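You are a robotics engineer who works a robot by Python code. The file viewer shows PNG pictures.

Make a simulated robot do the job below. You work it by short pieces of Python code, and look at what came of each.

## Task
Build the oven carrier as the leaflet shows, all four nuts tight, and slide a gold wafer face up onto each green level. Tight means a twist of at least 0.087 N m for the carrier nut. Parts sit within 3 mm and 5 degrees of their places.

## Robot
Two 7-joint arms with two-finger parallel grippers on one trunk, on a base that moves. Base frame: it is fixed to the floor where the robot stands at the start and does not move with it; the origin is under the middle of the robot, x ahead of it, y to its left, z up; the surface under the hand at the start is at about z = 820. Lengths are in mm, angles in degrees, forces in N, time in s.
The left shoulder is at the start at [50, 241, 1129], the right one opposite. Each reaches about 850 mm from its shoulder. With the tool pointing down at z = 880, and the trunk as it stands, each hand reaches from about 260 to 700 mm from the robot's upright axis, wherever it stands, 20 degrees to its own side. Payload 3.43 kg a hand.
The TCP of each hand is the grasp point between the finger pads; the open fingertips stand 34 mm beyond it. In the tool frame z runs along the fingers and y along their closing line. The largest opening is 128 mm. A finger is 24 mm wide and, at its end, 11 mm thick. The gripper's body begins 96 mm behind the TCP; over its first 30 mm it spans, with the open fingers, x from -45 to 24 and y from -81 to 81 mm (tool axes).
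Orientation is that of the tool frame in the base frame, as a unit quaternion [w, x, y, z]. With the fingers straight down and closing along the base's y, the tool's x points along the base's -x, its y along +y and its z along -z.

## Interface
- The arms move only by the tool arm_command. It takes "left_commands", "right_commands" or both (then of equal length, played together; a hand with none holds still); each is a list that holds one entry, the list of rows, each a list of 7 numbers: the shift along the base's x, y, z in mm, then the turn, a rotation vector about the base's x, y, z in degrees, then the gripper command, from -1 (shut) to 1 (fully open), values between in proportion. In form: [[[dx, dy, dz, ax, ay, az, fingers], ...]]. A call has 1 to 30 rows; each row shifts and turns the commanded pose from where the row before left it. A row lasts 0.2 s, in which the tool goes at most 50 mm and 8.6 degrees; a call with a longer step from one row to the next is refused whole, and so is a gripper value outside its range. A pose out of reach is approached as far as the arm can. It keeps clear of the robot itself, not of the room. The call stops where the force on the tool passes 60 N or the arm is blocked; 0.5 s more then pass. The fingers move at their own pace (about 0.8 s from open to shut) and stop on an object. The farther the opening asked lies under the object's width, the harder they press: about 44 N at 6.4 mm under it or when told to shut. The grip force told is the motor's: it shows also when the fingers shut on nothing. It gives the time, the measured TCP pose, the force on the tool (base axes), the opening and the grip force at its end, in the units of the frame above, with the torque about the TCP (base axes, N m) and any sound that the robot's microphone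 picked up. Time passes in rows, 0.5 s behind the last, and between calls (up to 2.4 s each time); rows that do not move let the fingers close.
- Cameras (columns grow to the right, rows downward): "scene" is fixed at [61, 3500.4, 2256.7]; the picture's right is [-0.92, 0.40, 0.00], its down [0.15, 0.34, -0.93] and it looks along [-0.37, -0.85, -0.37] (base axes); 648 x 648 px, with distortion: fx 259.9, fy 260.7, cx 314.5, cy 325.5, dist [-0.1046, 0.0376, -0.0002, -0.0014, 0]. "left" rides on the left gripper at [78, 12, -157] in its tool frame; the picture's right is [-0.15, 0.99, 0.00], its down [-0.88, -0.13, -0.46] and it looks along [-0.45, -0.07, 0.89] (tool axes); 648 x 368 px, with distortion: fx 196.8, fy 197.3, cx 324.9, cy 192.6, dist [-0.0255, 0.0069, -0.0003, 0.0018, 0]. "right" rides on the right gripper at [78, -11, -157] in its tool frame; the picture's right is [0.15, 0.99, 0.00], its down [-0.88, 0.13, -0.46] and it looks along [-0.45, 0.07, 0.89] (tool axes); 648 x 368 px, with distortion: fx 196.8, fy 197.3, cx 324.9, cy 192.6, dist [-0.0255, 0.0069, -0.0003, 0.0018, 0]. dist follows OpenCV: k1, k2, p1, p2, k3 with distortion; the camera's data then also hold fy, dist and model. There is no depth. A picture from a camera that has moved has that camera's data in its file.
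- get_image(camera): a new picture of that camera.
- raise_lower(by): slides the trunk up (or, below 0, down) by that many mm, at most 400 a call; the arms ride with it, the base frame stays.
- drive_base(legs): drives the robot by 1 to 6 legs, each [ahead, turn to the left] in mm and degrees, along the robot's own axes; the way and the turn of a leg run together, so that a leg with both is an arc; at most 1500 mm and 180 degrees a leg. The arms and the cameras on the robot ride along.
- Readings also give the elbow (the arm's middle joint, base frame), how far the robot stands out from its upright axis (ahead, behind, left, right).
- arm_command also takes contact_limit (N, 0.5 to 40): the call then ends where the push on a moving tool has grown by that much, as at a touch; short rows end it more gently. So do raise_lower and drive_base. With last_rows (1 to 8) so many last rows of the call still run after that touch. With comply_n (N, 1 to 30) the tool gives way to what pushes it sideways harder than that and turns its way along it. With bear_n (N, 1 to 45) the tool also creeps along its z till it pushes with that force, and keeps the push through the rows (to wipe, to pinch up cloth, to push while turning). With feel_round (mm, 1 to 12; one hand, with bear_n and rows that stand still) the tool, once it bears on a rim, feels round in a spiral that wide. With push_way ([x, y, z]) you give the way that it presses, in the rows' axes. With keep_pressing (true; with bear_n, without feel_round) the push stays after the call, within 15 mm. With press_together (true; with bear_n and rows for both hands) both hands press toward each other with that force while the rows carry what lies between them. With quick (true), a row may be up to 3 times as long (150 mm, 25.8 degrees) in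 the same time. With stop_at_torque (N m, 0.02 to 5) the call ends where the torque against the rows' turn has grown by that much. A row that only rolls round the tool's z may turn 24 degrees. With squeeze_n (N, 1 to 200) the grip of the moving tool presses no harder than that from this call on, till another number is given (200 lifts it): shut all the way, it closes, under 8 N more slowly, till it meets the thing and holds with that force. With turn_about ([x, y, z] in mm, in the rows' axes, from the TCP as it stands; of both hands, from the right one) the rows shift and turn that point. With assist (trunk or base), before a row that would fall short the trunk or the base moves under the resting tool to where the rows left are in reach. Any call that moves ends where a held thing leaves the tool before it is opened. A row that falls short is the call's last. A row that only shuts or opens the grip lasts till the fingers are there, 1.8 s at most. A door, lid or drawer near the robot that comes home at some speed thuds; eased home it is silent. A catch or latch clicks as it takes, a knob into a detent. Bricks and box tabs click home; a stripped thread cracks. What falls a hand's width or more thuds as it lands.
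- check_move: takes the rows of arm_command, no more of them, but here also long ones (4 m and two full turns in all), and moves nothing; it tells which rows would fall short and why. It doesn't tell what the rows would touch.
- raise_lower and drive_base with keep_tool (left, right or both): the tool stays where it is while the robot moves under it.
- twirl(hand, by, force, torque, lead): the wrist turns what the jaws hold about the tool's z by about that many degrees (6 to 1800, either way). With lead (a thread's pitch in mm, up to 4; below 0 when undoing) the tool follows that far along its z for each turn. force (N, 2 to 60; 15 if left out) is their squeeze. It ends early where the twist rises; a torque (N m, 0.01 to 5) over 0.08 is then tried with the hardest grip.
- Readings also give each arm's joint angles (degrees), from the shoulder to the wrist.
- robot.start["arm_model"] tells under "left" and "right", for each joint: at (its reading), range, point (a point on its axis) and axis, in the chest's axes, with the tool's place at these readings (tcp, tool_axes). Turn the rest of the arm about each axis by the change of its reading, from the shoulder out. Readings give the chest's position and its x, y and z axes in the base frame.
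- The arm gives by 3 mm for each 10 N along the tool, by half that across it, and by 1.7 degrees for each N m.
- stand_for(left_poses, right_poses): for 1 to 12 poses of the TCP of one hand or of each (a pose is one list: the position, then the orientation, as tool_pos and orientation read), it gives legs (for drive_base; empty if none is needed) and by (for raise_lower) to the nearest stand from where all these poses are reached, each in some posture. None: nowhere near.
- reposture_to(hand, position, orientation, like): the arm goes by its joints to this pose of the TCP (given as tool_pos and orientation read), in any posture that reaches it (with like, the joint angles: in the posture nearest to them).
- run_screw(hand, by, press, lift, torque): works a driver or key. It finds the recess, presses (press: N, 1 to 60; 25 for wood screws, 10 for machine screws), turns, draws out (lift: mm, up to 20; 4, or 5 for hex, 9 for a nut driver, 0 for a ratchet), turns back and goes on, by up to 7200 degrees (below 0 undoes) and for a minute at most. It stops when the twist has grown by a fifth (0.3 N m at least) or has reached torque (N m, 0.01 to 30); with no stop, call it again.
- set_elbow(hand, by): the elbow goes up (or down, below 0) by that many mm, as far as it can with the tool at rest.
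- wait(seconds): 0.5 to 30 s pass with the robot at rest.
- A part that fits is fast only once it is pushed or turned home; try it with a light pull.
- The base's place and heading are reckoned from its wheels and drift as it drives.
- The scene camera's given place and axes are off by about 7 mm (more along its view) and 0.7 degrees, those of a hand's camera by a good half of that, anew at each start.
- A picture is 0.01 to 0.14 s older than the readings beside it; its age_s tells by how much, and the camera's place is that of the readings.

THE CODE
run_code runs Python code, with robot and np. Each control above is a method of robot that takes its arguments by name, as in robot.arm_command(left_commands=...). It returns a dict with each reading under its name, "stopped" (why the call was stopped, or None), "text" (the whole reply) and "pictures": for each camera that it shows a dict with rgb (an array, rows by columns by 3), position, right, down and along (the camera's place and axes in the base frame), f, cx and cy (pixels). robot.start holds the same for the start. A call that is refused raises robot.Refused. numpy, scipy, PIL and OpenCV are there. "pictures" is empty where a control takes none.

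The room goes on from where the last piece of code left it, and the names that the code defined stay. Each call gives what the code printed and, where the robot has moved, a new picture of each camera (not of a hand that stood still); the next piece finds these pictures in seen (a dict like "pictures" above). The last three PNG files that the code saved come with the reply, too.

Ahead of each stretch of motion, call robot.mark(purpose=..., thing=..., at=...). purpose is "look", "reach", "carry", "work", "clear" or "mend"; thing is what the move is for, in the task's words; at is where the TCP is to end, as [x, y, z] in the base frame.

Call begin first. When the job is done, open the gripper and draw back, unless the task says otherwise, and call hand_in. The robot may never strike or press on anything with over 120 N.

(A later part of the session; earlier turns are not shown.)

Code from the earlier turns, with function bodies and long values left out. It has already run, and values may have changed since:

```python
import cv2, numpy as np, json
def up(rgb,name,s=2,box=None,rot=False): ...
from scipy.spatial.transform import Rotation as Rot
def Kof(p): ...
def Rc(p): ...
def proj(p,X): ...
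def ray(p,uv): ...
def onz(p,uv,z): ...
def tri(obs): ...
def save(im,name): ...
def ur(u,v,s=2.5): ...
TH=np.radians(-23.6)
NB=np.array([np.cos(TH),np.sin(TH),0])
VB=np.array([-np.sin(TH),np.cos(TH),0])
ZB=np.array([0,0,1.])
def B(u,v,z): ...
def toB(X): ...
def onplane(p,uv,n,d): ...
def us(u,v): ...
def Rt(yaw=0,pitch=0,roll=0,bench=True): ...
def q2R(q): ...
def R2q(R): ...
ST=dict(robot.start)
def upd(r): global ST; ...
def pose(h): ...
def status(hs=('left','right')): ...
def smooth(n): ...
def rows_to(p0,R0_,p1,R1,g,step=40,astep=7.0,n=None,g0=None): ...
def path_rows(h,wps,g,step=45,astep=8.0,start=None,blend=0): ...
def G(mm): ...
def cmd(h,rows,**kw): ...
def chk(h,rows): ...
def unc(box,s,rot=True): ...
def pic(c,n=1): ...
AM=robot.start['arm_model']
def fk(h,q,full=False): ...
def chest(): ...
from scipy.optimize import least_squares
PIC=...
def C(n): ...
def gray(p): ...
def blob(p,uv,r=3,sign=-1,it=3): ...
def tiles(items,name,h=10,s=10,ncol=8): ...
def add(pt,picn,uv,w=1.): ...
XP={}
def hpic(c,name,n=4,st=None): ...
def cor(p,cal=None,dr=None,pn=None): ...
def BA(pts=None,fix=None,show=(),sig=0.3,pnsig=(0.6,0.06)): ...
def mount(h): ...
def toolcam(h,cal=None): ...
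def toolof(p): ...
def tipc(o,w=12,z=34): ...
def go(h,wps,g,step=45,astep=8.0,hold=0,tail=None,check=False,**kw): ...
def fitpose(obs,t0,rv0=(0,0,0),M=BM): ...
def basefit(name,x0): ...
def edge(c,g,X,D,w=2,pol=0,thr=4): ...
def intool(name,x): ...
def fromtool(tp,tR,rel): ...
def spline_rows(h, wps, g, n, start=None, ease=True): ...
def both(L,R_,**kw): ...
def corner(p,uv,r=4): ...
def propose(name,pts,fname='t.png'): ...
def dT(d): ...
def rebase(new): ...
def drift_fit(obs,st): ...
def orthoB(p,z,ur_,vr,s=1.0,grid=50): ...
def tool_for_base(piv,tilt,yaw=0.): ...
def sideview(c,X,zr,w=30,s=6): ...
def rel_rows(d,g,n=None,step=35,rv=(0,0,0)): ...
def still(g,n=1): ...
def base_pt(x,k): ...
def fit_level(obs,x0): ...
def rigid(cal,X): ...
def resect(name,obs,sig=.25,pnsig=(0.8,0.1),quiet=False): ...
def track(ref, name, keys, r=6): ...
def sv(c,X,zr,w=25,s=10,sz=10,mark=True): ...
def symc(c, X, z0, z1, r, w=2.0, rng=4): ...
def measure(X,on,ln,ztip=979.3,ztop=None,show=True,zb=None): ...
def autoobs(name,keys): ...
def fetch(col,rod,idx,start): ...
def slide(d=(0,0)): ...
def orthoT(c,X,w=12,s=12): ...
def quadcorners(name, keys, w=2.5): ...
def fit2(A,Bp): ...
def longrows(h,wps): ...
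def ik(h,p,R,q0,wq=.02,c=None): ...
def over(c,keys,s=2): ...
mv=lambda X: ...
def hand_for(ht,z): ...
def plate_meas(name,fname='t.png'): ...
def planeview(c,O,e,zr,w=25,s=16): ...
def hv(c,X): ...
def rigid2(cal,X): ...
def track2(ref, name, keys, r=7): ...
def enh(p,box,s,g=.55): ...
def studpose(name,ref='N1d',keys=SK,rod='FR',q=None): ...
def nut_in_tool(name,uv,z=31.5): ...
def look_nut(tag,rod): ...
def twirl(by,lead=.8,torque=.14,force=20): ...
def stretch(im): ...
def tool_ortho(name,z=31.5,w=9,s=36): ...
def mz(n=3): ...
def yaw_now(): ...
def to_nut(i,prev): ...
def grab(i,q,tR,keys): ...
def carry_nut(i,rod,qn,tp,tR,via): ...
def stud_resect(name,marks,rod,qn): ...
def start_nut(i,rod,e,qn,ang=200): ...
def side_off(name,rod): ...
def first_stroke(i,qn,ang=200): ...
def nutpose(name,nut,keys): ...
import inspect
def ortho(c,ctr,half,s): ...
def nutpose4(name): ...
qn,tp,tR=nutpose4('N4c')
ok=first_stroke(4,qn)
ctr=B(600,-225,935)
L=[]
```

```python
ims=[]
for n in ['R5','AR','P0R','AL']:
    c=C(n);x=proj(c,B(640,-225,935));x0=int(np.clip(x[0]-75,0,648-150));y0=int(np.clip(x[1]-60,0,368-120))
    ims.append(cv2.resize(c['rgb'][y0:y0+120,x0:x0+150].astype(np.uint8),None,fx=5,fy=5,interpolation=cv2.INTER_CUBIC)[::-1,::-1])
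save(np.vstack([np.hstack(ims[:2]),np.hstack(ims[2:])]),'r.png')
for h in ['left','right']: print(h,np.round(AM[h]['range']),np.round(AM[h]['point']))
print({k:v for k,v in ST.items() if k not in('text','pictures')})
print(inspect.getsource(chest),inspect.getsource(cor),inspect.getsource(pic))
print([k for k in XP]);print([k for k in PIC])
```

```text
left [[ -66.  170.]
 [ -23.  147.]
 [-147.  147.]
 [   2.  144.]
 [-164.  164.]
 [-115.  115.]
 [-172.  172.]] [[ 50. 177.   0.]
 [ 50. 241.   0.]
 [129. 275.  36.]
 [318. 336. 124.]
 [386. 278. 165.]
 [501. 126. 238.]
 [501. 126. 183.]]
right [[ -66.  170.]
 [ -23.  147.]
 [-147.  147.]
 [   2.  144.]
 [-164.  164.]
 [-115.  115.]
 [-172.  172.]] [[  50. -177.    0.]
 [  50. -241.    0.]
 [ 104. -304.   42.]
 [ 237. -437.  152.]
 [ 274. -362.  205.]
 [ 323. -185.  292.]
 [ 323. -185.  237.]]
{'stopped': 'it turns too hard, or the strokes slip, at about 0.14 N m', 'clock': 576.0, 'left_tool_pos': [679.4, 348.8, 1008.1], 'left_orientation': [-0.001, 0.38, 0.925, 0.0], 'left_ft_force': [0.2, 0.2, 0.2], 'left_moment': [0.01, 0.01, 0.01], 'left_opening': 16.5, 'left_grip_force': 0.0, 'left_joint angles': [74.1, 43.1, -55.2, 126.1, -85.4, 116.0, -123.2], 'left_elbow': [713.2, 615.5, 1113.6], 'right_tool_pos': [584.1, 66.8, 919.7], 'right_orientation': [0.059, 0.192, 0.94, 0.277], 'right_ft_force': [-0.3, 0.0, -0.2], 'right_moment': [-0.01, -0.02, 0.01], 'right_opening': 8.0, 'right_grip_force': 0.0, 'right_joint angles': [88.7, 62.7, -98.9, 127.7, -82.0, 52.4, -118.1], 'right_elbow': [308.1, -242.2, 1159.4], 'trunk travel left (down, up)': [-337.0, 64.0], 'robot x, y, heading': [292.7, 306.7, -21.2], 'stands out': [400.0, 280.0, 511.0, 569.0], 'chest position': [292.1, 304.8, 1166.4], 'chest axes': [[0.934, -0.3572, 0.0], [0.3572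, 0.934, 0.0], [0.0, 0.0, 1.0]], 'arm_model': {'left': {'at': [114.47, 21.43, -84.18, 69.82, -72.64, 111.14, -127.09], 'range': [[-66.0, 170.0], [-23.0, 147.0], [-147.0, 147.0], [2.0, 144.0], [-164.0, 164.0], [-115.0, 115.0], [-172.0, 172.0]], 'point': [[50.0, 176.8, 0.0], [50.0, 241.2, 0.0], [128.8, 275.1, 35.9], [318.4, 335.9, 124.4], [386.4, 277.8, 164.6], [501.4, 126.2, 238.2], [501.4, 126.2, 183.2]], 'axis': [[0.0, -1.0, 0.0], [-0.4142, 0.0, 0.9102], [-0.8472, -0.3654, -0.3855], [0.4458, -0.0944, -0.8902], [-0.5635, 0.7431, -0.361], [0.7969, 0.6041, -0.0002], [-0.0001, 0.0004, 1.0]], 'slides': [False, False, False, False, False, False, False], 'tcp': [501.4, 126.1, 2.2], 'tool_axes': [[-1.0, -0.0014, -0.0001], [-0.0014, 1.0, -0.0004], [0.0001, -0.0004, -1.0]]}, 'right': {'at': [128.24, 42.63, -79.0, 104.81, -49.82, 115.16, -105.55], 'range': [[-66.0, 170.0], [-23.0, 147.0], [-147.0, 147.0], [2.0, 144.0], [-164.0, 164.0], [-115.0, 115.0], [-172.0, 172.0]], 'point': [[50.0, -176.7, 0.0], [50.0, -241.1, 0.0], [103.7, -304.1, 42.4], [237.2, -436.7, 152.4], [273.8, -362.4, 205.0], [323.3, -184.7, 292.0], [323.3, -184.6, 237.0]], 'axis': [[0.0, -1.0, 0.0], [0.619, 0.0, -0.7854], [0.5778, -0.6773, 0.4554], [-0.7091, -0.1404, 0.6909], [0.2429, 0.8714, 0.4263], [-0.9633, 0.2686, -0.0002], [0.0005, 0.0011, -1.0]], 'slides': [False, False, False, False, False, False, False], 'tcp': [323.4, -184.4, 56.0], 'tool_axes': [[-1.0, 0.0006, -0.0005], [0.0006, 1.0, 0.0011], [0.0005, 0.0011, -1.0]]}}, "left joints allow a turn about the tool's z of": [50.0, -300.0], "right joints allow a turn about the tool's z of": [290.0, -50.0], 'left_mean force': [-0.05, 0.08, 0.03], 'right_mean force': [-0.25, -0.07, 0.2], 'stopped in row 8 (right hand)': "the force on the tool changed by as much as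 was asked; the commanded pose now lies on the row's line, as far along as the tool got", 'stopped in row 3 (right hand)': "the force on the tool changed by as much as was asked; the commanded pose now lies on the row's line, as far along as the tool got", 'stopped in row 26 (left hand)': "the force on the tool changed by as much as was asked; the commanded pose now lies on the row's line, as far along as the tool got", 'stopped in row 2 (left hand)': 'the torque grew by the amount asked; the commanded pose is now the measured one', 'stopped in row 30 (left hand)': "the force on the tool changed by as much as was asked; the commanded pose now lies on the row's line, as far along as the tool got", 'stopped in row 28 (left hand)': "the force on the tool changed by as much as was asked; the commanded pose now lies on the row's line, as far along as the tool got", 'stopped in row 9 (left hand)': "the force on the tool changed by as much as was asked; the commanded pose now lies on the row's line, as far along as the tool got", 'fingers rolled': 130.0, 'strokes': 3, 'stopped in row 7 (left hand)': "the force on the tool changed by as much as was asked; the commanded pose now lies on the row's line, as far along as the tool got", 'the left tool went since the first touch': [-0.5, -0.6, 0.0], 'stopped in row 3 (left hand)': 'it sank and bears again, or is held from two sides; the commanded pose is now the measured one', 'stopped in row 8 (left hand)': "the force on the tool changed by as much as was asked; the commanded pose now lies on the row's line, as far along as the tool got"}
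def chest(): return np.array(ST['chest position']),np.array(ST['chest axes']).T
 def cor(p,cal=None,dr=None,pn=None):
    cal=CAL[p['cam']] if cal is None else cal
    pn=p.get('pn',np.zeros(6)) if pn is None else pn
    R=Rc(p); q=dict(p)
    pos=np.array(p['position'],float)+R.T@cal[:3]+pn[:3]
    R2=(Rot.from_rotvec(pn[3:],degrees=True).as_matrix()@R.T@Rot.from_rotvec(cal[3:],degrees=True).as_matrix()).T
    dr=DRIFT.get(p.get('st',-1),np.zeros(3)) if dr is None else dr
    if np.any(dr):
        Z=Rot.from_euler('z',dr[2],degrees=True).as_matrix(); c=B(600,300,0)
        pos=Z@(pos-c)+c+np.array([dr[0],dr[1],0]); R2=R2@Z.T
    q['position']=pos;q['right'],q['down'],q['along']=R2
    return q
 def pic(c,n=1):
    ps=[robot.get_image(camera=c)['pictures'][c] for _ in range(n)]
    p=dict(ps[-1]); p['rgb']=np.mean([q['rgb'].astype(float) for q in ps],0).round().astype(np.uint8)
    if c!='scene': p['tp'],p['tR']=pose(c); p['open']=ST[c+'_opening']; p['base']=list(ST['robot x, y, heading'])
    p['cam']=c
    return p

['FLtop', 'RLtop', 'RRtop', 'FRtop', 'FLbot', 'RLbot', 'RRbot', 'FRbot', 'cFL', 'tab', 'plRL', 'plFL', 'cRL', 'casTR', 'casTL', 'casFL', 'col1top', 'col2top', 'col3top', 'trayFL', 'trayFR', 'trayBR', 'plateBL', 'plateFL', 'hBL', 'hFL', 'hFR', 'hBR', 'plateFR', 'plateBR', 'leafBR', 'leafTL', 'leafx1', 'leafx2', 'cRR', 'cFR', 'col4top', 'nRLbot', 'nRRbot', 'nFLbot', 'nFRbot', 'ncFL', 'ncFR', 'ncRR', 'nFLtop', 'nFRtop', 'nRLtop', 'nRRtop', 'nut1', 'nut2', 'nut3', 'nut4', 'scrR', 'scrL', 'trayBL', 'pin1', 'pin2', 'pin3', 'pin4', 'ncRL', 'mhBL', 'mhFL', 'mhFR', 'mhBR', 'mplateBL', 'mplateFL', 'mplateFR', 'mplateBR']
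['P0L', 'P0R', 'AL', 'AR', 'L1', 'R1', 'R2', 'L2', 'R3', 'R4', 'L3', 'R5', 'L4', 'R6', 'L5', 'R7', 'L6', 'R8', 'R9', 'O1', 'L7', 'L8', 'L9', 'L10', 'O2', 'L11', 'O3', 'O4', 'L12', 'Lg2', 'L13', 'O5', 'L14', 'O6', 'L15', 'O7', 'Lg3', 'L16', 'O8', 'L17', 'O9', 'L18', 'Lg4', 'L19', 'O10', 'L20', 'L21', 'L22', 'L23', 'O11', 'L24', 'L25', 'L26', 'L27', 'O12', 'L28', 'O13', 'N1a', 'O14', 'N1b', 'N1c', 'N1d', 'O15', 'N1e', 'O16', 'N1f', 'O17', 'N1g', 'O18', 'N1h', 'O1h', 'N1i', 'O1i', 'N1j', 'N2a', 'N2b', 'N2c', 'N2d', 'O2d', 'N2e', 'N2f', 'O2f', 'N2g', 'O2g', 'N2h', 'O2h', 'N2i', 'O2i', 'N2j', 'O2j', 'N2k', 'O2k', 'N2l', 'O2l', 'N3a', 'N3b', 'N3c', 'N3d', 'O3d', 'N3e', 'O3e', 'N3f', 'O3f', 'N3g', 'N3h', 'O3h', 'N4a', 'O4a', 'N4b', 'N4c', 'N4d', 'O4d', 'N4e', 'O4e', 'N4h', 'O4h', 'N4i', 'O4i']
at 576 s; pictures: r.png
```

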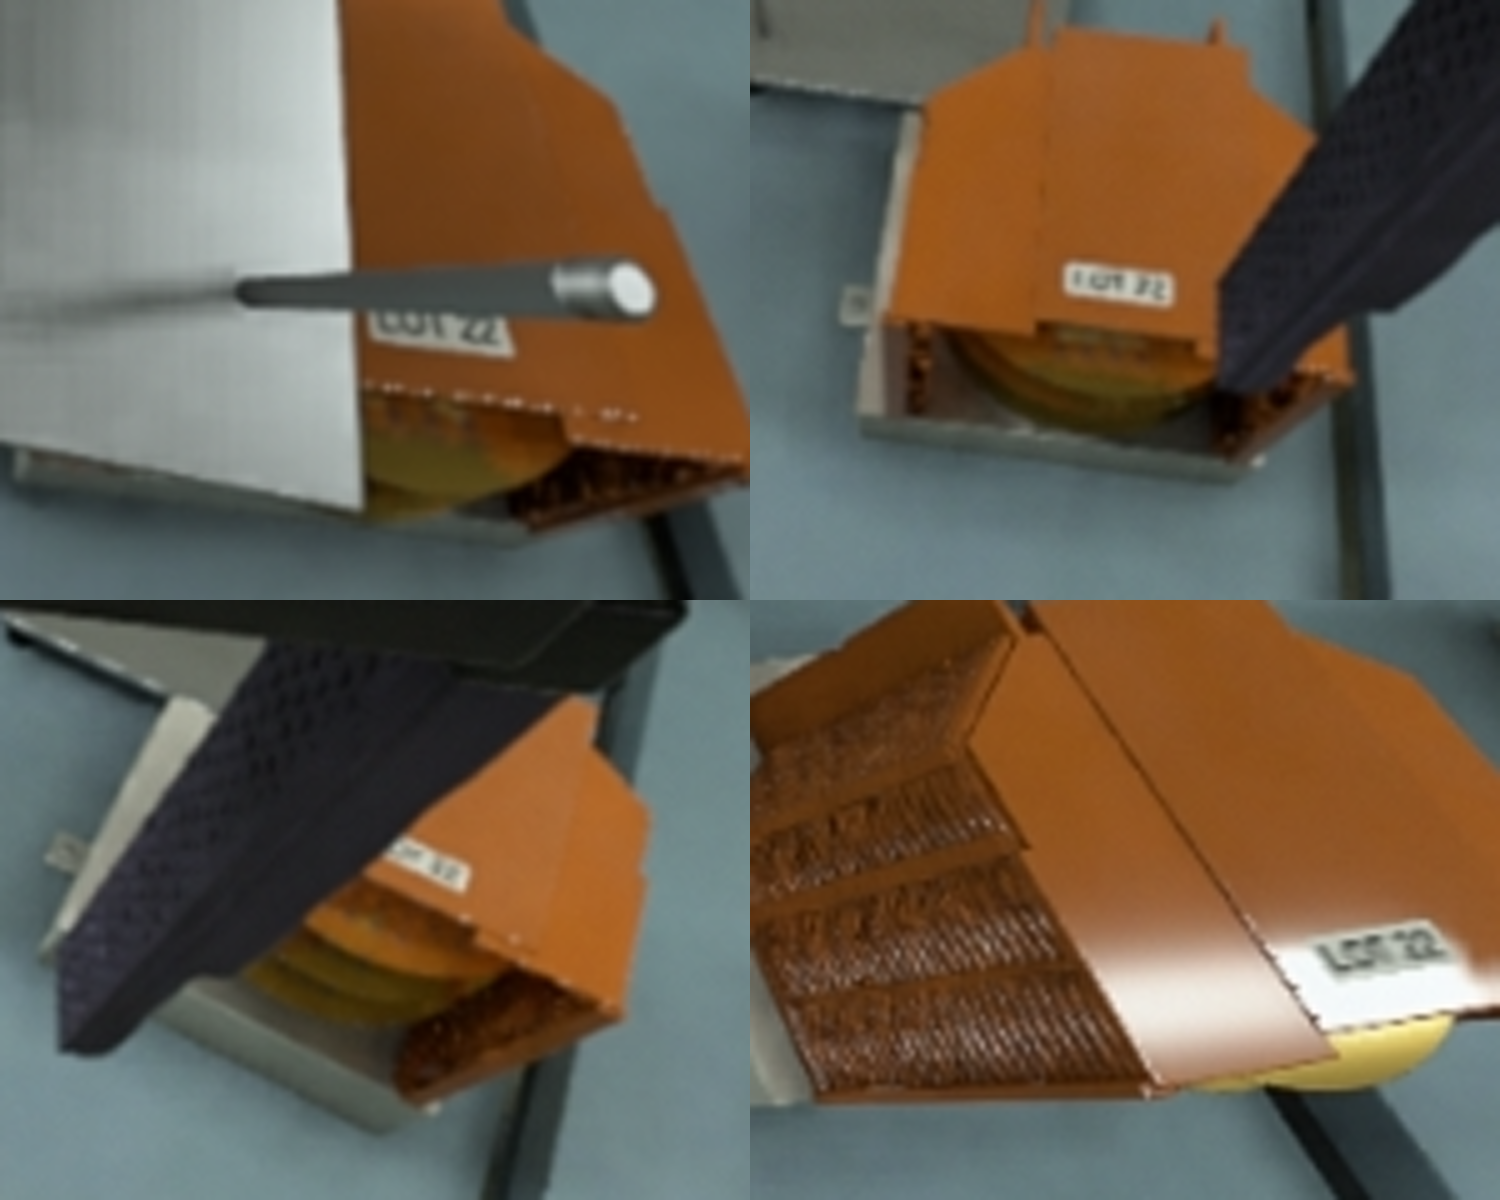

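```python
def RH(yaw=0,camside='R',pitch=0,roll=0):
    z=NB.copy();y=-ZB if camside=='R' else ZB.copy();x=np.cross(y,z);M=np.c_[x,y,z]
    M=Rot.from_rotvec(NB*roll,degrees=True).as_matrix()@M
    M=Rot.from_rotvec(-VB*pitch,degrees=True).as_matrix()@M   # pitch>0: nose up
    return Rot.from_rotvec(ZB*yaw,degrees=True).as_matrix()@M
def stance(u,v,hd,z):
    a=np.radians(hd)+TH;Cx=np.array([[np.cos(a),-np.sin(a),0],[np.sin(a),np.cos(a),0],[0,0,1]]);return B(u,v,z),Cx
def ikf(h,p,R,q0,c,wq=.05,wl=.6):
    cc,Cx=c;pt=Cx.T@(p-cc);Rt_=Cx.T@R;rg=np.array(AM[h]['range']);mid=rg.mean(1);hw=(rg[:,1]-rg[:,0])/2
    def res(q):
        a,b=fk(h,q);return np.r_[a-pt,Rot.from_matrix(b@Rt_.T).as_rotvec(degrees=True)*5,(q-q0)*wq*.3,wl*((q-mid)/hw)**4]
    S=least_squares(res,np.clip(q0,rg[:,0]+.1,rg[:,1]-.1),bounds=(rg[:,0],rg[:,1]),max_nfev=40);return S.x,np.abs(S.fun[:6]).max()
def elbow(h,q,c):
    _,_,pts,_=fk(h,q,True);return toB(c[0]+c[1]@pts[3])
path=[(425,-225,935),(585,-225,935),(425,-225,935),(380,-50,930),(340,140,920),(320,330,900),(327,509,884),(427,509,884)]
for side,q0 in [('L',[40,40,-60,60,-60,-30,-60]),('R',[40,40,-60,60,-60,-30,120])]:
  for st in [(-150,370,0,1050),(-130,340,0,1100),(-150,300,-15,1100),(-120,300,0,1164)]:
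    c=stance(*st);q=np.array(q0,float);print(side,st)
    for w in path:
        q,e=ikf('right',B(*w),RH(0,side),q,c);print('   ',w,q.round(0),round(e,1),elbow('right',q,c).round(0))
```

```text
L (-150, 370, 0, 1050)
    (425, -225, 935) [  38.   91.  -61.   87. -100.  -23.  -78.] 0.0 [ -86. -181. 1048.]
    (585, -225, 935) [  78.   58.  -95.   42. -131.  -22.  -44.] 0.0 [  76. -124. 1011.]
    (425, -225, 935) [  75.   91.  -97.   87. -101.  -22.  -78.] 0.0 [ -88. -181. 1044.]
    (380, -50, 930) [  69.   93.  -95.  123.  -45.  -39. -143.] 0.0 [ -99. -182. 1048.]
    (340, 140, 920) [  67.   65. -101.  141.  -33.  -80. -168.] 0.0 [  35. -144.  990.]
    (320, 330, 900) [  71.   18. -108.  126.  -25. -113. -172.] 0.0 [183.  50. 948.]
    (327, 509, 884) [  68.  -14. -105.   91.  -19. -109. -171.] 0.0 [172. 224. 935.]
    (427, 509, 884) [  74.  -13. -105.   76.  -13.  -92. -166.] 0.0 [184. 218. 961.]
L (-130, 340, 0, 1100)
    (425, -225, 935) [ 34.  91. -66.  92. -88. -32. -92.] 0.0 [ -66. -211. 1094.]
    (585, -225, 935) [  64.   61.  -80.   54. -117.  -20.  -66.] 0.0 [  70. -164. 1030.]
    (425, -225, 935) [ 56.  91. -88.  92. -88. -32. -92.] 0.0 [ -67. -211. 1092.]
    (380, -50, 930) [  53.   89.  -90.  125.  -52.  -50. -140.] 0.0 [ -58. -211. 1084.]
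    (340, 140, 920) [  51.   57.  -96.  137.  -44.  -85. -170.] 0.0 [  62. -151.  983.]
    (320, 330, 900) [  62.   12. -110.  118.  -33. -113. -172.] 0.0 [188.  52. 950.]
    (327, 509, 884) [  56.  -19. -106.   80.  -29. -105. -172.] 0.0 [154. 220. 935.]
    (427, 509, 884) [  62.  -19. -103.   65.  -24.  -90. -167.] 0.0 [170. 219. 960.]
L (-150, 300, -15, 1100)
    (425, -225, 935) [  54.   62.  -69.   84.  -81.  -15. -114.] 0.0 [-102. -236. 1009.]
    (585, -225, 935) [  76.   23. -100.   21. -126.  -25.  -47.] 0.1 [  82. -120. 1024.]
    (425, -225, 935) [  76.   63. -101.   84.  -75.  -25. -107.] 0.0 [ -84. -243. 1059.]
    (380, -50, 930) [  79.   57. -110.  114.  -40.  -51. -148.] 0.0 [ -56. -234. 1058.]
    (340, 140, 920) [  73.   29. -111.  121.  -30.  -85. -164.] 0.0 [  60. -143. 1012.]
    (320, 330, 900) [  65.   -7. -111.  100.  -26. -100. -169.] 0.0 [116.  39. 966.]
    (327, 509, 884) [  47.  -23. -103.   74.  -41.  -81. -172.] 44.3 [ 67. 136. 909.]
    (427, 509, 884) [  53.  -23.  -96.   64.  -38.  -66. -172.] 60.1 [ 84. 132. 930.]
L (-120, 300, 0, 1164)
    (425, -225, 935) [  30.   85.  -69.   93.  -82.  -40. -103.] 0.0 [ -41. -248. 1127.]
    (585, -225, 935) [  55.   58.  -77.   57. -101.  -25.  -85.] 0.0 [  79. -195. 1063.]
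    (425, -225, 935) [  43.   85.  -84.   93.  -81.  -42. -102.] 0.0 [ -37. -248. 1132.]
    (380, -50, 930) [  40.   78.  -88.  121.  -58.  -60. -142.] 0.0 [ -15. -240. 1100.]
    (340, 140, 920) [  38.   46.  -93.  126.  -54.  -86. -171.] 0.0 [  70. -152.  984.]
    (320, 330, 900) [  49.    6. -108.  104.  -43. -107. -172.] 0.0 [159.  44. 954.]
    (327, 509, 884) [  36.  -23.  -98.   63.  -50.  -91. -172.] 9.1 [ 93. 198. 939.]
    (427, 509, 884) [  43.  -23.  -90.   52.  -48.  -77. -169.] 15.8 [120. 198. 962.]
R (-150, 370, 0, 1050)
    (425, -225, 935) [  38.   91.  -61.   87. -100.  -23.  102.] 0.0 [ -86. -181. 1048.]
    (585, -225, 935) [  78.   58.  -96.   42. -131.  -22.  136.] 0.0 [  76. -124. 1011.]
    (425, -225, 935) [  76.   91.  -97.   87. -101.  -22.  102.] 0.0 [ -88. -181. 1044.]
    (380, -50, 930) [ 70.  93. -96. 123. -45. -39.  37.] 0.0 [ -99. -182. 1048.]
    (340, 140, 920) [ 64.  65. -97. 141. -33. -79.  10.] 0.0 [  31. -145.  983.]
    (320, 330, 900) [  53.   21.  -92.  126.  -39. -103.   -8.] 0.0 [136.  35. 871.]
    (327, 509, 884) [ 48. -12. -89.  91. -42. -99.  -9.] 0.0 [124. 212. 851.]
    (427, 509, 884) [ 54. -12. -83.  76. -38. -84.  -4.] 0.0 [143. 212. 875.]
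R (-130, 340, 0, 1100)
    (425, -225, 935) [ 34.  91. -66.  92. -88. -32.  88.] 0.0 [ -66. -211. 1094.]
    (585, -225, 935) [  66.   61.  -84.   54. -114.  -21.  113.] 0.0 [  72. -164. 1034.]
    (425, -225, 935) [ 59.  91. -90.  92. -88. -32.  88.] 0.0 [ -67. -211. 1092.]
    (380, -50, 930) [ 55.  89. -92. 125. -52. -50.  40.] 0.0 [ -58. -211. 1084.]
    (340, 140, 920) [ 48.  57. -93. 137. -44. -84.   8.] 0.0 [  56. -151.  976.]
    (320, 330, 900) [ 39.  16. -90. 118. -51. -98. -10.] 0.0 [113.  33. 866.]
    (327, 509, 884) [ 37. -17. -89.  80. -54. -93.  -6.] 0.0 [ 94. 209. 867.]
    (427, 509, 884) [ 45. -18. -82.  65. -48. -80.  -0.] 0.0 [125. 216. 898.]
R (-150, 300, -15, 1100)
    (425, -225, 935) [ 53.  62. -69.  84. -81. -15.  66.] 0.0 [-102. -236. 1009.]
    (585, -225, 935) [  77.   23. -108.   21. -117.  -26.  131.] 0.1 [  83. -120. 1029.]
    (425, -225, 935) [  81.   62. -108.   84.  -74.  -27.   74.] 0.0 [ -80. -243. 1068.]
    (380, -50, 930) [  81.   57. -112.  114.  -40.  -52.   33.] 0.0 [ -54. -234. 1062.]
    (340, 140, 920) [  69.   30. -107.  121.  -32.  -83.   13.] 0.0 [  49. -146.  995.]
    (320, 330, 900) [  56.   -4. -103.  100.  -35.  -94.    2.] 0.0 [ 90.  30. 922.]
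    (327, 509, 884) [ 32. -23. -90.  74. -56. -73.  -6.] 40.9 [ 15. 151. 865.]
    (427, 509, 884) [ 48. -23. -90.  64. -42. -64.   2.] 59.5 [ 71. 135. 914.]
R (-120, 300, 0, 1164)
    (425, -225, 935) [ 30.  85. -69.  93. -82. -40.  77.] 0.0 [ -41. -248. 1127.]
    (585, -225, 935) [  55.   58.  -77.   57. -101.  -25.   95.] 0.0 [  79. -195. 1063.]
    (425, -225, 935) [ 43.  85. -84.  93. -81. -42.  78.] 0.0 [ -37. -248. 1132.]
    (380, -50, 930) [ 40.  78. -87. 121. -58. -60.  38.] 0.0 [ -15. -240. 1100.]
    (340, 140, 920) [ 34.  46. -88. 126. -55. -83.   7.] 0.0 [  57. -152.  974.]
    (320, 330, 900) [ 28.   9. -88. 104. -61. -90.  -5.] 0.0 [ 77.  30. 892.]
    (327, 509, 884) [ 30. -23. -90.  62. -60. -86.   4.] 7.8 [ 69. 198. 923.]
    (427, 509, 884) [ 43. -23. -90.  52. -48. -77.  11.] 15.8 [120. 198. 962.]
at 576 s; pictures: none, as the robot has not moved
```

```python
path=[(425,-225,935),(585,-225,965),(380,-50,930),(345,140,920),(335,330,900),(335,509,884),(427,509,884)]
res_=[]
for u in [-100,-150,-200]:
  for v in [340,380,420]:
    for hd in [0,10,20]:
      for z in [1080]:
        c=stance(u,v,hd,z);q=np.array([40,80,-70,80,-90,-30,100.]);Q=[];E=0
        for w in path:
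            q,e=ikf('right',B(*w),RH(0,'R'),q,c);Q.append(q);E=max(E,e)
        Q=np.array(Q)
        if E<1: print((u,v,hd,z),'j2',Q[:,1].min().round(),Q[:,1].max().round(),'j4',Q[:,3].min().round(),Q[:,3].max().round(),'j6',Q[:,5].min().round(),Q[:,5].max().round(),'j7',Q[:,6].min().round(),Q[:,6].max().round(),'j5',Q[:,4].min().round(),Q[:,4].max().round())
P=[[*map(float,B(*w)),*map(float,R2q(RH(0,'R')))] for w in path]
r=robot.stand_for(right_poses=P);print(r['text'])
ims=[]
for n,z in [('AR',965),('R5',965),('P0R',965),('AL',965)]:
    ims.append(np.clip(ortho(C(n),B(640,-225,z),110,3.2)*1.5,0,255).astype(np.uint8))
save(np.vstack([np.hstack(ims[:2]),np.hstack(ims[2:])]),'r.png')
```

```text
(-100, 340, 0, 1080) j2 -18.0 98.0 j4 69.0 143.0 j6 -99.0 -14.0 j7 -15.0 103.0 j5 -107.0 -45.0
(-100, 380, 0, 1080) j2 -10.0 99.0 j4 58.0 144.0 j6 -101.0 -20.0 j7 -12.0 127.0 j5 -126.0 -46.0
(-100, 420, 0, 1080) j2 -3.0 102.0 j4 45.0 144.0 j6 -100.0 -27.0 j7 -13.0 143.0 j5 -138.0 -48.0
(-150, 340, 0, 1080) j2 -18.0 89.0 j4 52.0 136.0 j6 -100.0 -17.0 j7 -4.0 119.0 j5 -117.0 -37.0
(-150, 340, 10, 1080) j2 -9.0 105.0 j4 63.0 143.0 j6 -103.0 -17.0 j7 -10.0 112.0 j5 -110.0 -42.0
(-150, 380, 0, 1080) j2 -10.0 92.0 j4 38.0 137.0 j6 -99.0 -25.0 j7 -4.0 140.0 j5 -131.0 -38.0
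(-150, 380, 10, 1080) j2 -1.0 107.0 j4 52.0 143.0 j6 -103.0 -23.0 j7 -9.0 132.0 j5 -127.0 -44.0
(-150, 420, 10, 1080) j2 6.0 109.0 j4 35.0 142.0 j6 -103.0 -33.0 j7 -9.0 147.0 j5 -135.0 -42.0
(-200, 340, 0, 1080) j2 -21.0 80.0 j4 23.0 127.0 j6 -98.0 -20.0 j7 6.0 144.0 j5 -127.0 -27.0
(-200, 340, 10, 1080) j2 -8.0 97.0 j4 45.0 135.0 j6 -101.0 -21.0 j7 -0.0 128.0 j5 -121.0 -35.0
(-200, 340, 20, 1080) j2 3.0 111.0 j4 54.0 141.0 j6 -105.0 -23.0 j7 -5.0 123.0 j5 -114.0 -40.0
(-200, 380, 10, 1080) j2 0.0 100.0 j4 26.0 135.0 j6 -100.0 -31.0 j7 -1.0 148.0 j5 -131.0 -34.0
(-200, 380, 20, 1080) j2 11.0 114.0 j4 39.0 141.0 j6 -106.0 -30.0 j7 -4.0 141.0 j5 -127.0 -38.0
legs: [[0.0, 18.4], [-237.2, 0.0], [0.0, -3.4]]
by: 0.0
at 576 s; pictures: scene, r.png
```

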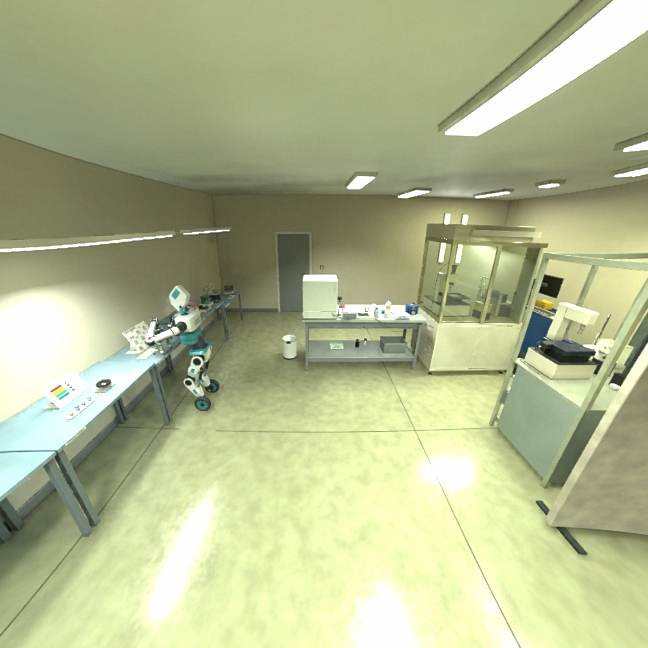

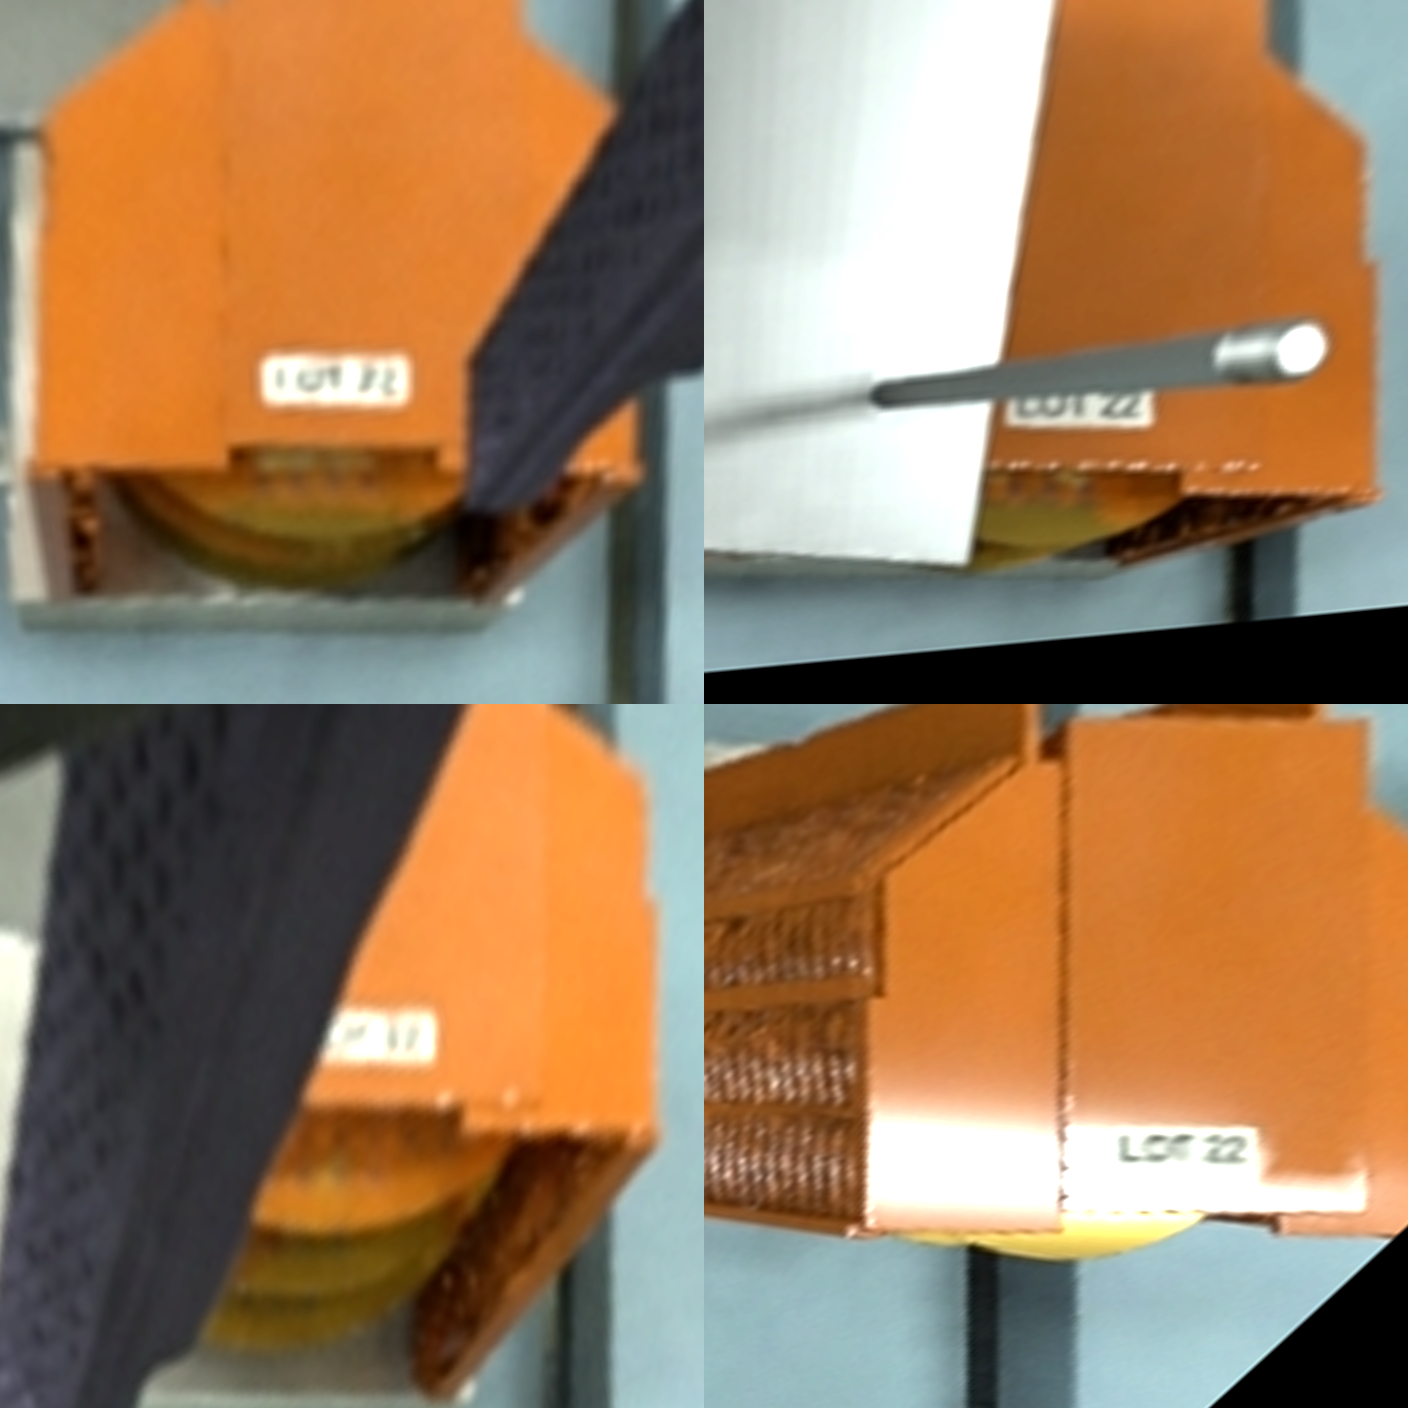

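```python
print({k:toB(XP[k]).round() for k in ['leafBR','leafTL','leafx1','leafx2']})
ctr=(XP['leafBR']+XP['leafTL'])/2;L=[]
for n in PIC:
    c=C(n);x=proj(c,ctr);d=ctr-c['position'];dep=d@c['along']
    if dep>0 and -50<x[0]<700 and -50<x[1]<368: L.append((round(float(np.linalg.norm(d))),n,np.round(x),np.round(toB(c['position']))))
for l in sorted(L,key=lambda a:a[0])[:40]: print(l)
import os,glob
print(glob.glob('*.png'))
```

```text
{'leafBR': array([764., 171., 827.]), 'leafTL': array([ 918.,  590., 1086.]), 'leafx1': array([813., 448., 908.]), 'leafx2': array([857., 447., 984.])}
(161, 'Lg4', array([492., -43.]), array([ 797.,  465., 1086.]))
(272, 'L2', array([322., 133.]), array([ 613.,  389., 1103.]))
(272, 'L3', array([322., 133.]), array([ 612.,  389., 1103.]))
(273, 'L1', array([322., 134.]), array([ 611.,  389., 1103.]))
(351, 'N2l', array([ 64., 123.]), array([ 563.,  387., 1171.]))
(376, 'L6', array([664., -24.]), array([ 799.,  673., 1189.]))
(377, 'L7', array([663., -24.]), array([ 798.,  673., 1190.]))
(398, 'L28', array([ 2., 91.]), array([ 514.,  425., 1179.]))
(407, 'L27', array([27., 92.]), array([ 514.,  425., 1195.]))
(410, 'R9', array([214., 333.]), array([ 473.,  498., 1096.]))
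(414, 'R8', array([215., 332.]), array([ 470.,  498., 1097.]))
(424, 'N2k', array([354., 317.]), array([ 499.,  509., 1171.]))
(426, 'N2j', array([353., 315.]), array([ 498.,  509., 1173.]))
(443, 'AL', array([444., 194.]), array([ 632.,  179., 1291.]))
(455, 'N3h', array([292., 329.]), array([ 492.,  580., 1168.]))
(458, 'O17', array([346., 357.]), array([ 429.,  201., 1047.]))
(458, 'N1h', array([525., 274.]), array([ 454.,  505., 1169.]))
(458, 'O4a', array([347., 358.]), array([ 429.,  201., 1047.]))
(458, 'O4e', array([347., 358.]), array([ 429.,  201., 1047.]))
(459, 'O12', array([346., 358.]), array([ 428.,  201., 1047.]))
(459, 'O13', array([346., 358.]), array([ 428.,  201., 1047.]))
(459, 'O16', array([346., 358.]), array([ 428.,  201., 1047.]))
(459, 'O1h', array([345., 358.]), array([ 428.,  201., 1047.]))
(459, 'O2d', array([345., 358.]), array([ 429.,  201., 1048.]))
(459, 'O2f', array([345., 358.]), array([ 429.,  201., 1048.]))
(459, 'O2g', array([345., 358.]), array([ 428.,  202., 1047.]))
(459, 'O2i', array([345., 358.]), array([ 428.,  202., 1048.]))
(459, 'O2j', array([345., 358.]), array([ 428.,  202., 1047.]))
(459, 'O2k', array([345., 358.]), array([ 428.,  202., 1047.]))
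(459, 'O2l', array([345., 358.]), array([ 428.,  202., 1047.]))
(459, 'O3d', array([345., 358.]), array([ 428.,  202., 1047.]))
(459, 'O3e', array([347., 358.]), array([ 429.,  201., 1047.]))
(459, 'O3f', array([345., 358.]), array([ 428.,  201., 1047.]))
(459, 'O3h', array([345., 358.]), array([ 428.,  202., 1047.]))
(459, 'O4i', array([345., 358.]), array([ 428.,  202., 1047.]))
(460, 'O14', array([346., 358.]), array([ 428.,  200., 1047.]))
(460, 'O15', array([345., 357.]), array([ 427.,  201., 1047.]))
(460, 'O18', array([346., 357.]), array([ 427.,  200., 1048.]))
(460, 'O1i', array([345., 358.]), array([ 428.,  201., 1048.]))
(460, 'O2h', array([345., 358.]), array([ 426.,  201., 1047.]))
['r.png', 't.png', 'l2.png', 'l3.png', 's.png', 'n.png', 'l.png', 't2.png']
at 576 s; pictures: none, as the robot has not moved
```

```python
a=toB(XP['leafBR']);b=toB(XP['leafTL'])
def leafview(names,s=3.2):
    up_=B(b[0]-a[0],0,b[2]-a[2]);Lh=np.linalg.norm(up_);up_/=Lh
    Y,X=np.meshgrid(np.arange(Lh+5,-5,-1/s),np.arange(b[1]+10,a[1]-10,-1/s),indexing='ij')
    W=B(a[0],0,a[2])+X[...,None]*VB+Y[...,None]*up_
    out=[]
    for n in names:
        c=C(n);uv=np.nan_to_num(proj(c,W),nan=-10).astype(np.float32)
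        out.append(cv2.remap(c['rgb'].astype(np.uint8),uv[...,0],uv[...,1],cv2.INTER_LANCZOS4))
    return out
o=leafview(['L2','AL']);save(o[0],'r.png');save(o[1],'s.png')
```

```text
at 576 s; pictures: r.png, s.png
```

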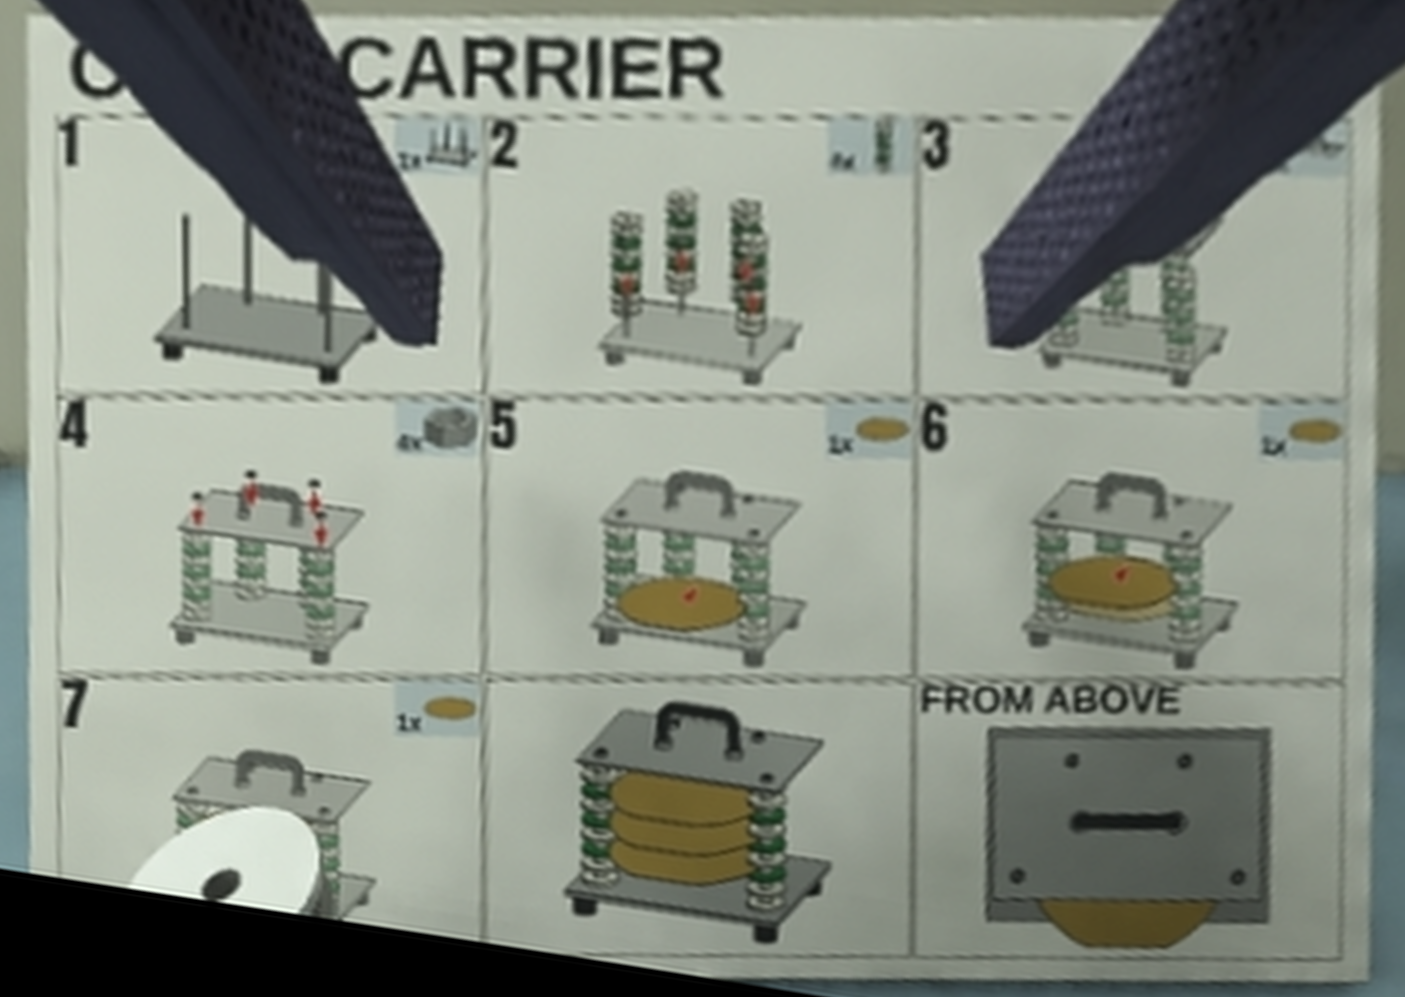

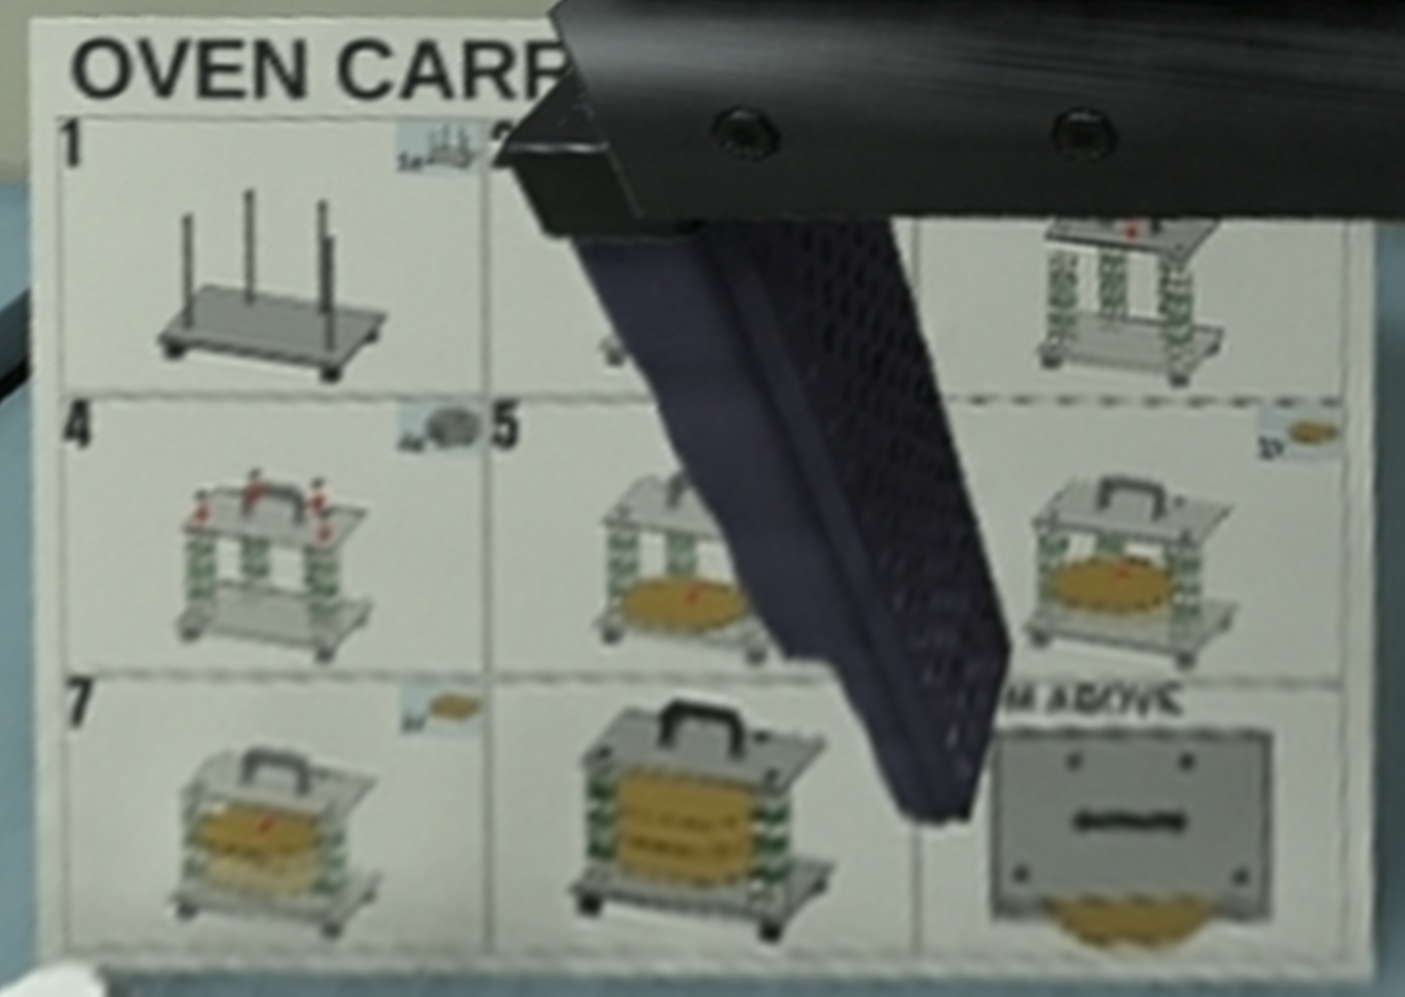

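```python
pR=[(425,-225,935,0),(585,-225,905,0),(585,-225,965,0),(425,-225,935,0),(370,-20,960,45),(330,200,980,90)]
pL=[(330,440,1080,-90),(330,360,980,-90),(330,440,940,-45),(335,509,884,0),(427,509,884,0),(427,509,944,0)]
for st in [(-150,373,7.4,1060),(-120,370,10,1164),(-130,360,10,1100),(-130,386,2.4,1080)]:
    c=stance(*st);print(st)
    q=np.array([40,80,-70,80,-90,-30,100.])
    for w in pR:
        q,e=ikf('right',B(*w[:3]),RH(w[3],'R'),q,c);print('  R',w,q.round(0),round(e,1),elbow('right',q,c).round(0))
    q=np.array([70,50,-90,90,-50,-50,0.])
    for w in pL:
        q,e=ikf('left',B(*w[:3]),RH(w[3],'L'),q,c);print('  L',w,q.round(0),round(e,1),elbow('left',q,c).round(0))
```

```text
(-150, 373, 7.4, 1060)
  R (425, -225, 935, 0) [ 38. 102. -74.  89. -93. -35. 103.] 0.0 [ -55. -167. 1101.]
  R (585, -225, 905, 0) [  67.   69.  -89.   46. -122.  -27.  127.] 0.0 [  86. -124. 1009.]
  R (585, -225, 965, 0) [  78.   74.  -94.   53. -128.  -20.  133.] 0.0 [  71. -136. 1037.]
  R (425, -225, 935, 0) [  78.  102. -105.   89. -103.  -27.  105.] 0.0 [ -77. -170. 1065.]
  R (370, -20, 960, 45) [  57.  102.  -83.   96. -152.  -50.  146.] 0.0 [ -68. -169. 1088.]
  R (330, 200, 980, 90) [ 115.   73. -136.   94. -164.  -67.  156.] 0.0 [  69. -136. 1091.]
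  L (330, 440, 1080, -90) [ 81.  42. -73.  88. -15.  53.  13.] 0.0 [  84.  840. 1028.]
  L (330, 360, 980, -90) [ 71.  32. -76.  87. -19.  44.   3.] 0.0 [107. 798. 974.]
  L (330, 440, 940, -45) [ 55.  51. -76. 125. -23. -19.  -2.] 0.0 [ 14. 868. 945.]
  L (335, 509, 884, 0) [ 29.  32. -68. 127. -45. -71. -15.] 0.0 [-11. 782. 825.]
  L (427, 509, 884, 0) [ 38.  26. -64. 110. -38. -61. -13.] 0.0 [ 34. 761. 839.]
  L (427, 509, 944, 0) [ 43.  26. -62. 115. -28. -67. -21.] 0.0 [ 55. 763. 859.]
(-120, 370, 10, 1164)
  R (425, -225, 935, 0) [ 29.  96. -86.  83. -86. -56.  99.] 0.0 [  20. -165. 1176.]
  R (585, -225, 905, 0) [  50.   66.  -91.   40. -105.  -41.  119.] 0.0 [ 127. -112. 1073.]
  R (585, -225, 965, 0) [  56.   76.  -88.   54. -106.  -33.  115.] 0.0 [ 102. -136. 1110.]
  R (425, -225, 935, 0) [  46.   96. -101.   83.  -88.  -54.   99.] 0.0 [  12. -167. 1171.]
  R (370, -20, 960, 45) [  40.   99.  -90.   92. -135.  -63.  121.] 0.0 [   6. -167. 1186.]
  R (330, 200, 980, 90) [ -60.  126.    3.   95. -135.  -79.  118.] 0.0 [ 179.  -78. 1237.]
  L (330, 440, 1080, -90) [ 69.  42. -76.  91. -16.  52.   1.] 0.0 [  81.  845. 1082.]
  L (330, 360, 980, -90) [ 59.  29. -78.  84. -20.  46.  -9.] 0.0 [ 104.  789. 1024.]
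  L (330, 440, 940, -45) [ 24.  42. -58. 116. -31.  -5. -17.] 0.0 [-41. 827. 948.]
  L (335, 509, 884, 0) [  2.  23. -54. 114. -69. -48.  -8.] 0.0 [-108.  727.  874.]
  L (427, 509, 884, 0) [ 15.  17. -52.  99. -62. -42.  -8.] 0.0 [-37. 705. 876.]
  L (427, 509, 944, 0) [ 19.  18. -52. 108. -49. -48. -20.] 0.0 [-18. 717. 886.]
(-130, 360, 10, 1100)
  R (425, -225, 935, 0) [ 35. 104. -83.  92. -86. -47.  98.] 0.0 [ -17. -175. 1148.]
  R (585, -225, 905, 0) [  55.   75.  -85.   54. -107.  -31.  114.] 0.0 [  95. -143. 1043.]
  R (585, -225, 965, 0) [  61.   81.  -82.   62. -111.  -23.  115.] 0.0 [  75. -156. 1069.]
  R (425, -225, 935, 0) [ 57. 104. -99.  92. -91. -42.  98.] 0.0 [ -35. -178. 1130.]
  R (370, -20, 960, 45) [  41.  106.  -81.  100. -138.  -56.  129.] 0.0 [ -27. -175. 1153.]
  R (330, 200, 980, 90) [ -46.  127.   -2.  100. -134.  -77.  125.] 0.0 [ 150.  -87. 1215.]
  L (330, 440, 1080, -90) [ 77.  42. -74.  90. -15.  54.   8.] 0.0 [  78.  837. 1049.]
  L (330, 360, 980, -90) [ 66.  31. -77.  87. -19.  46.  -2.] 0.0 [102. 792. 993.]
  L (330, 440, 940, -45) [ 42.  49. -69. 123. -28. -13.  -6.] 0.0 [-12. 851. 944.]
  L (335, 509, 884, 0) [ 21.  32. -66. 123. -53. -63. -12.] 0.0 [-47. 769. 847.]
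  L (427, 509, 884, 0) [ 30.  25. -63. 108. -46. -55. -10.] 0.0 [  9. 747. 856.]
  L (427, 509, 944, 0) [ 36.  26. -61. 115. -35. -61. -19.] 0.0 [ 30. 753. 873.]
(-130, 386, 2.4, 1080)
  R (425, -225, 935, 0) [ 38.  96. -71.  85. -99. -34. 105.] 0.0 [ -59. -163. 1093.]
  R (585, -225, 905, 0) [  67.   61.  -92.   40. -125.  -30.  131.] 0.0 [  95. -108. 1015.]
  R (585, -225, 965, 0) [  78.   67.  -96.   49. -128.  -23.  134.] 0.0 [  78. -124. 1048.]
  R (425, -225, 935, 0) [  73.   95. -103.   85. -104.  -30.  106.] 0.0 [ -68. -163. 1079.]
  R (370, -20, 960, 45) [  64.   96.  -89.   93. -156.  -51.  147.] 0.0 [ -69. -163. 1086.]
  R (330, 200, 980, 90) [ 106.   68. -130.   92. -164.  -69.  153.] 0.0 [  72. -128. 1104.]
  L (330, 440, 1080, -90) [ 77.  52. -73. 100. -14.  46.  11.] 0.0 [ 103.  869. 1040.]
  L (330, 360, 980, -90) [ 66.  40. -76.  97. -19.  37.   1.] 0.0 [133. 823. 984.]
  L (330, 440, 940, -45) [ 44.  55. -71. 131. -30. -23.  -2.] 0.0 [ 36. 879. 946.]
  L (335, 509, 884, 0) [ 18.  33. -64. 129. -54. -72. -16.] 0.0 [ -6. 784. 824.]
  L (427, 509, 884, 0) [ 27.  28. -59. 115. -45. -63. -14.] 0.0 [ 43. 766. 835.]
  L (427, 509, 944, 0) [ 33.  28. -56. 121. -36. -69. -23.] 0.0 [ 66. 765. 849.]
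at 576 s; pictures: none, as the robot has not moved
```

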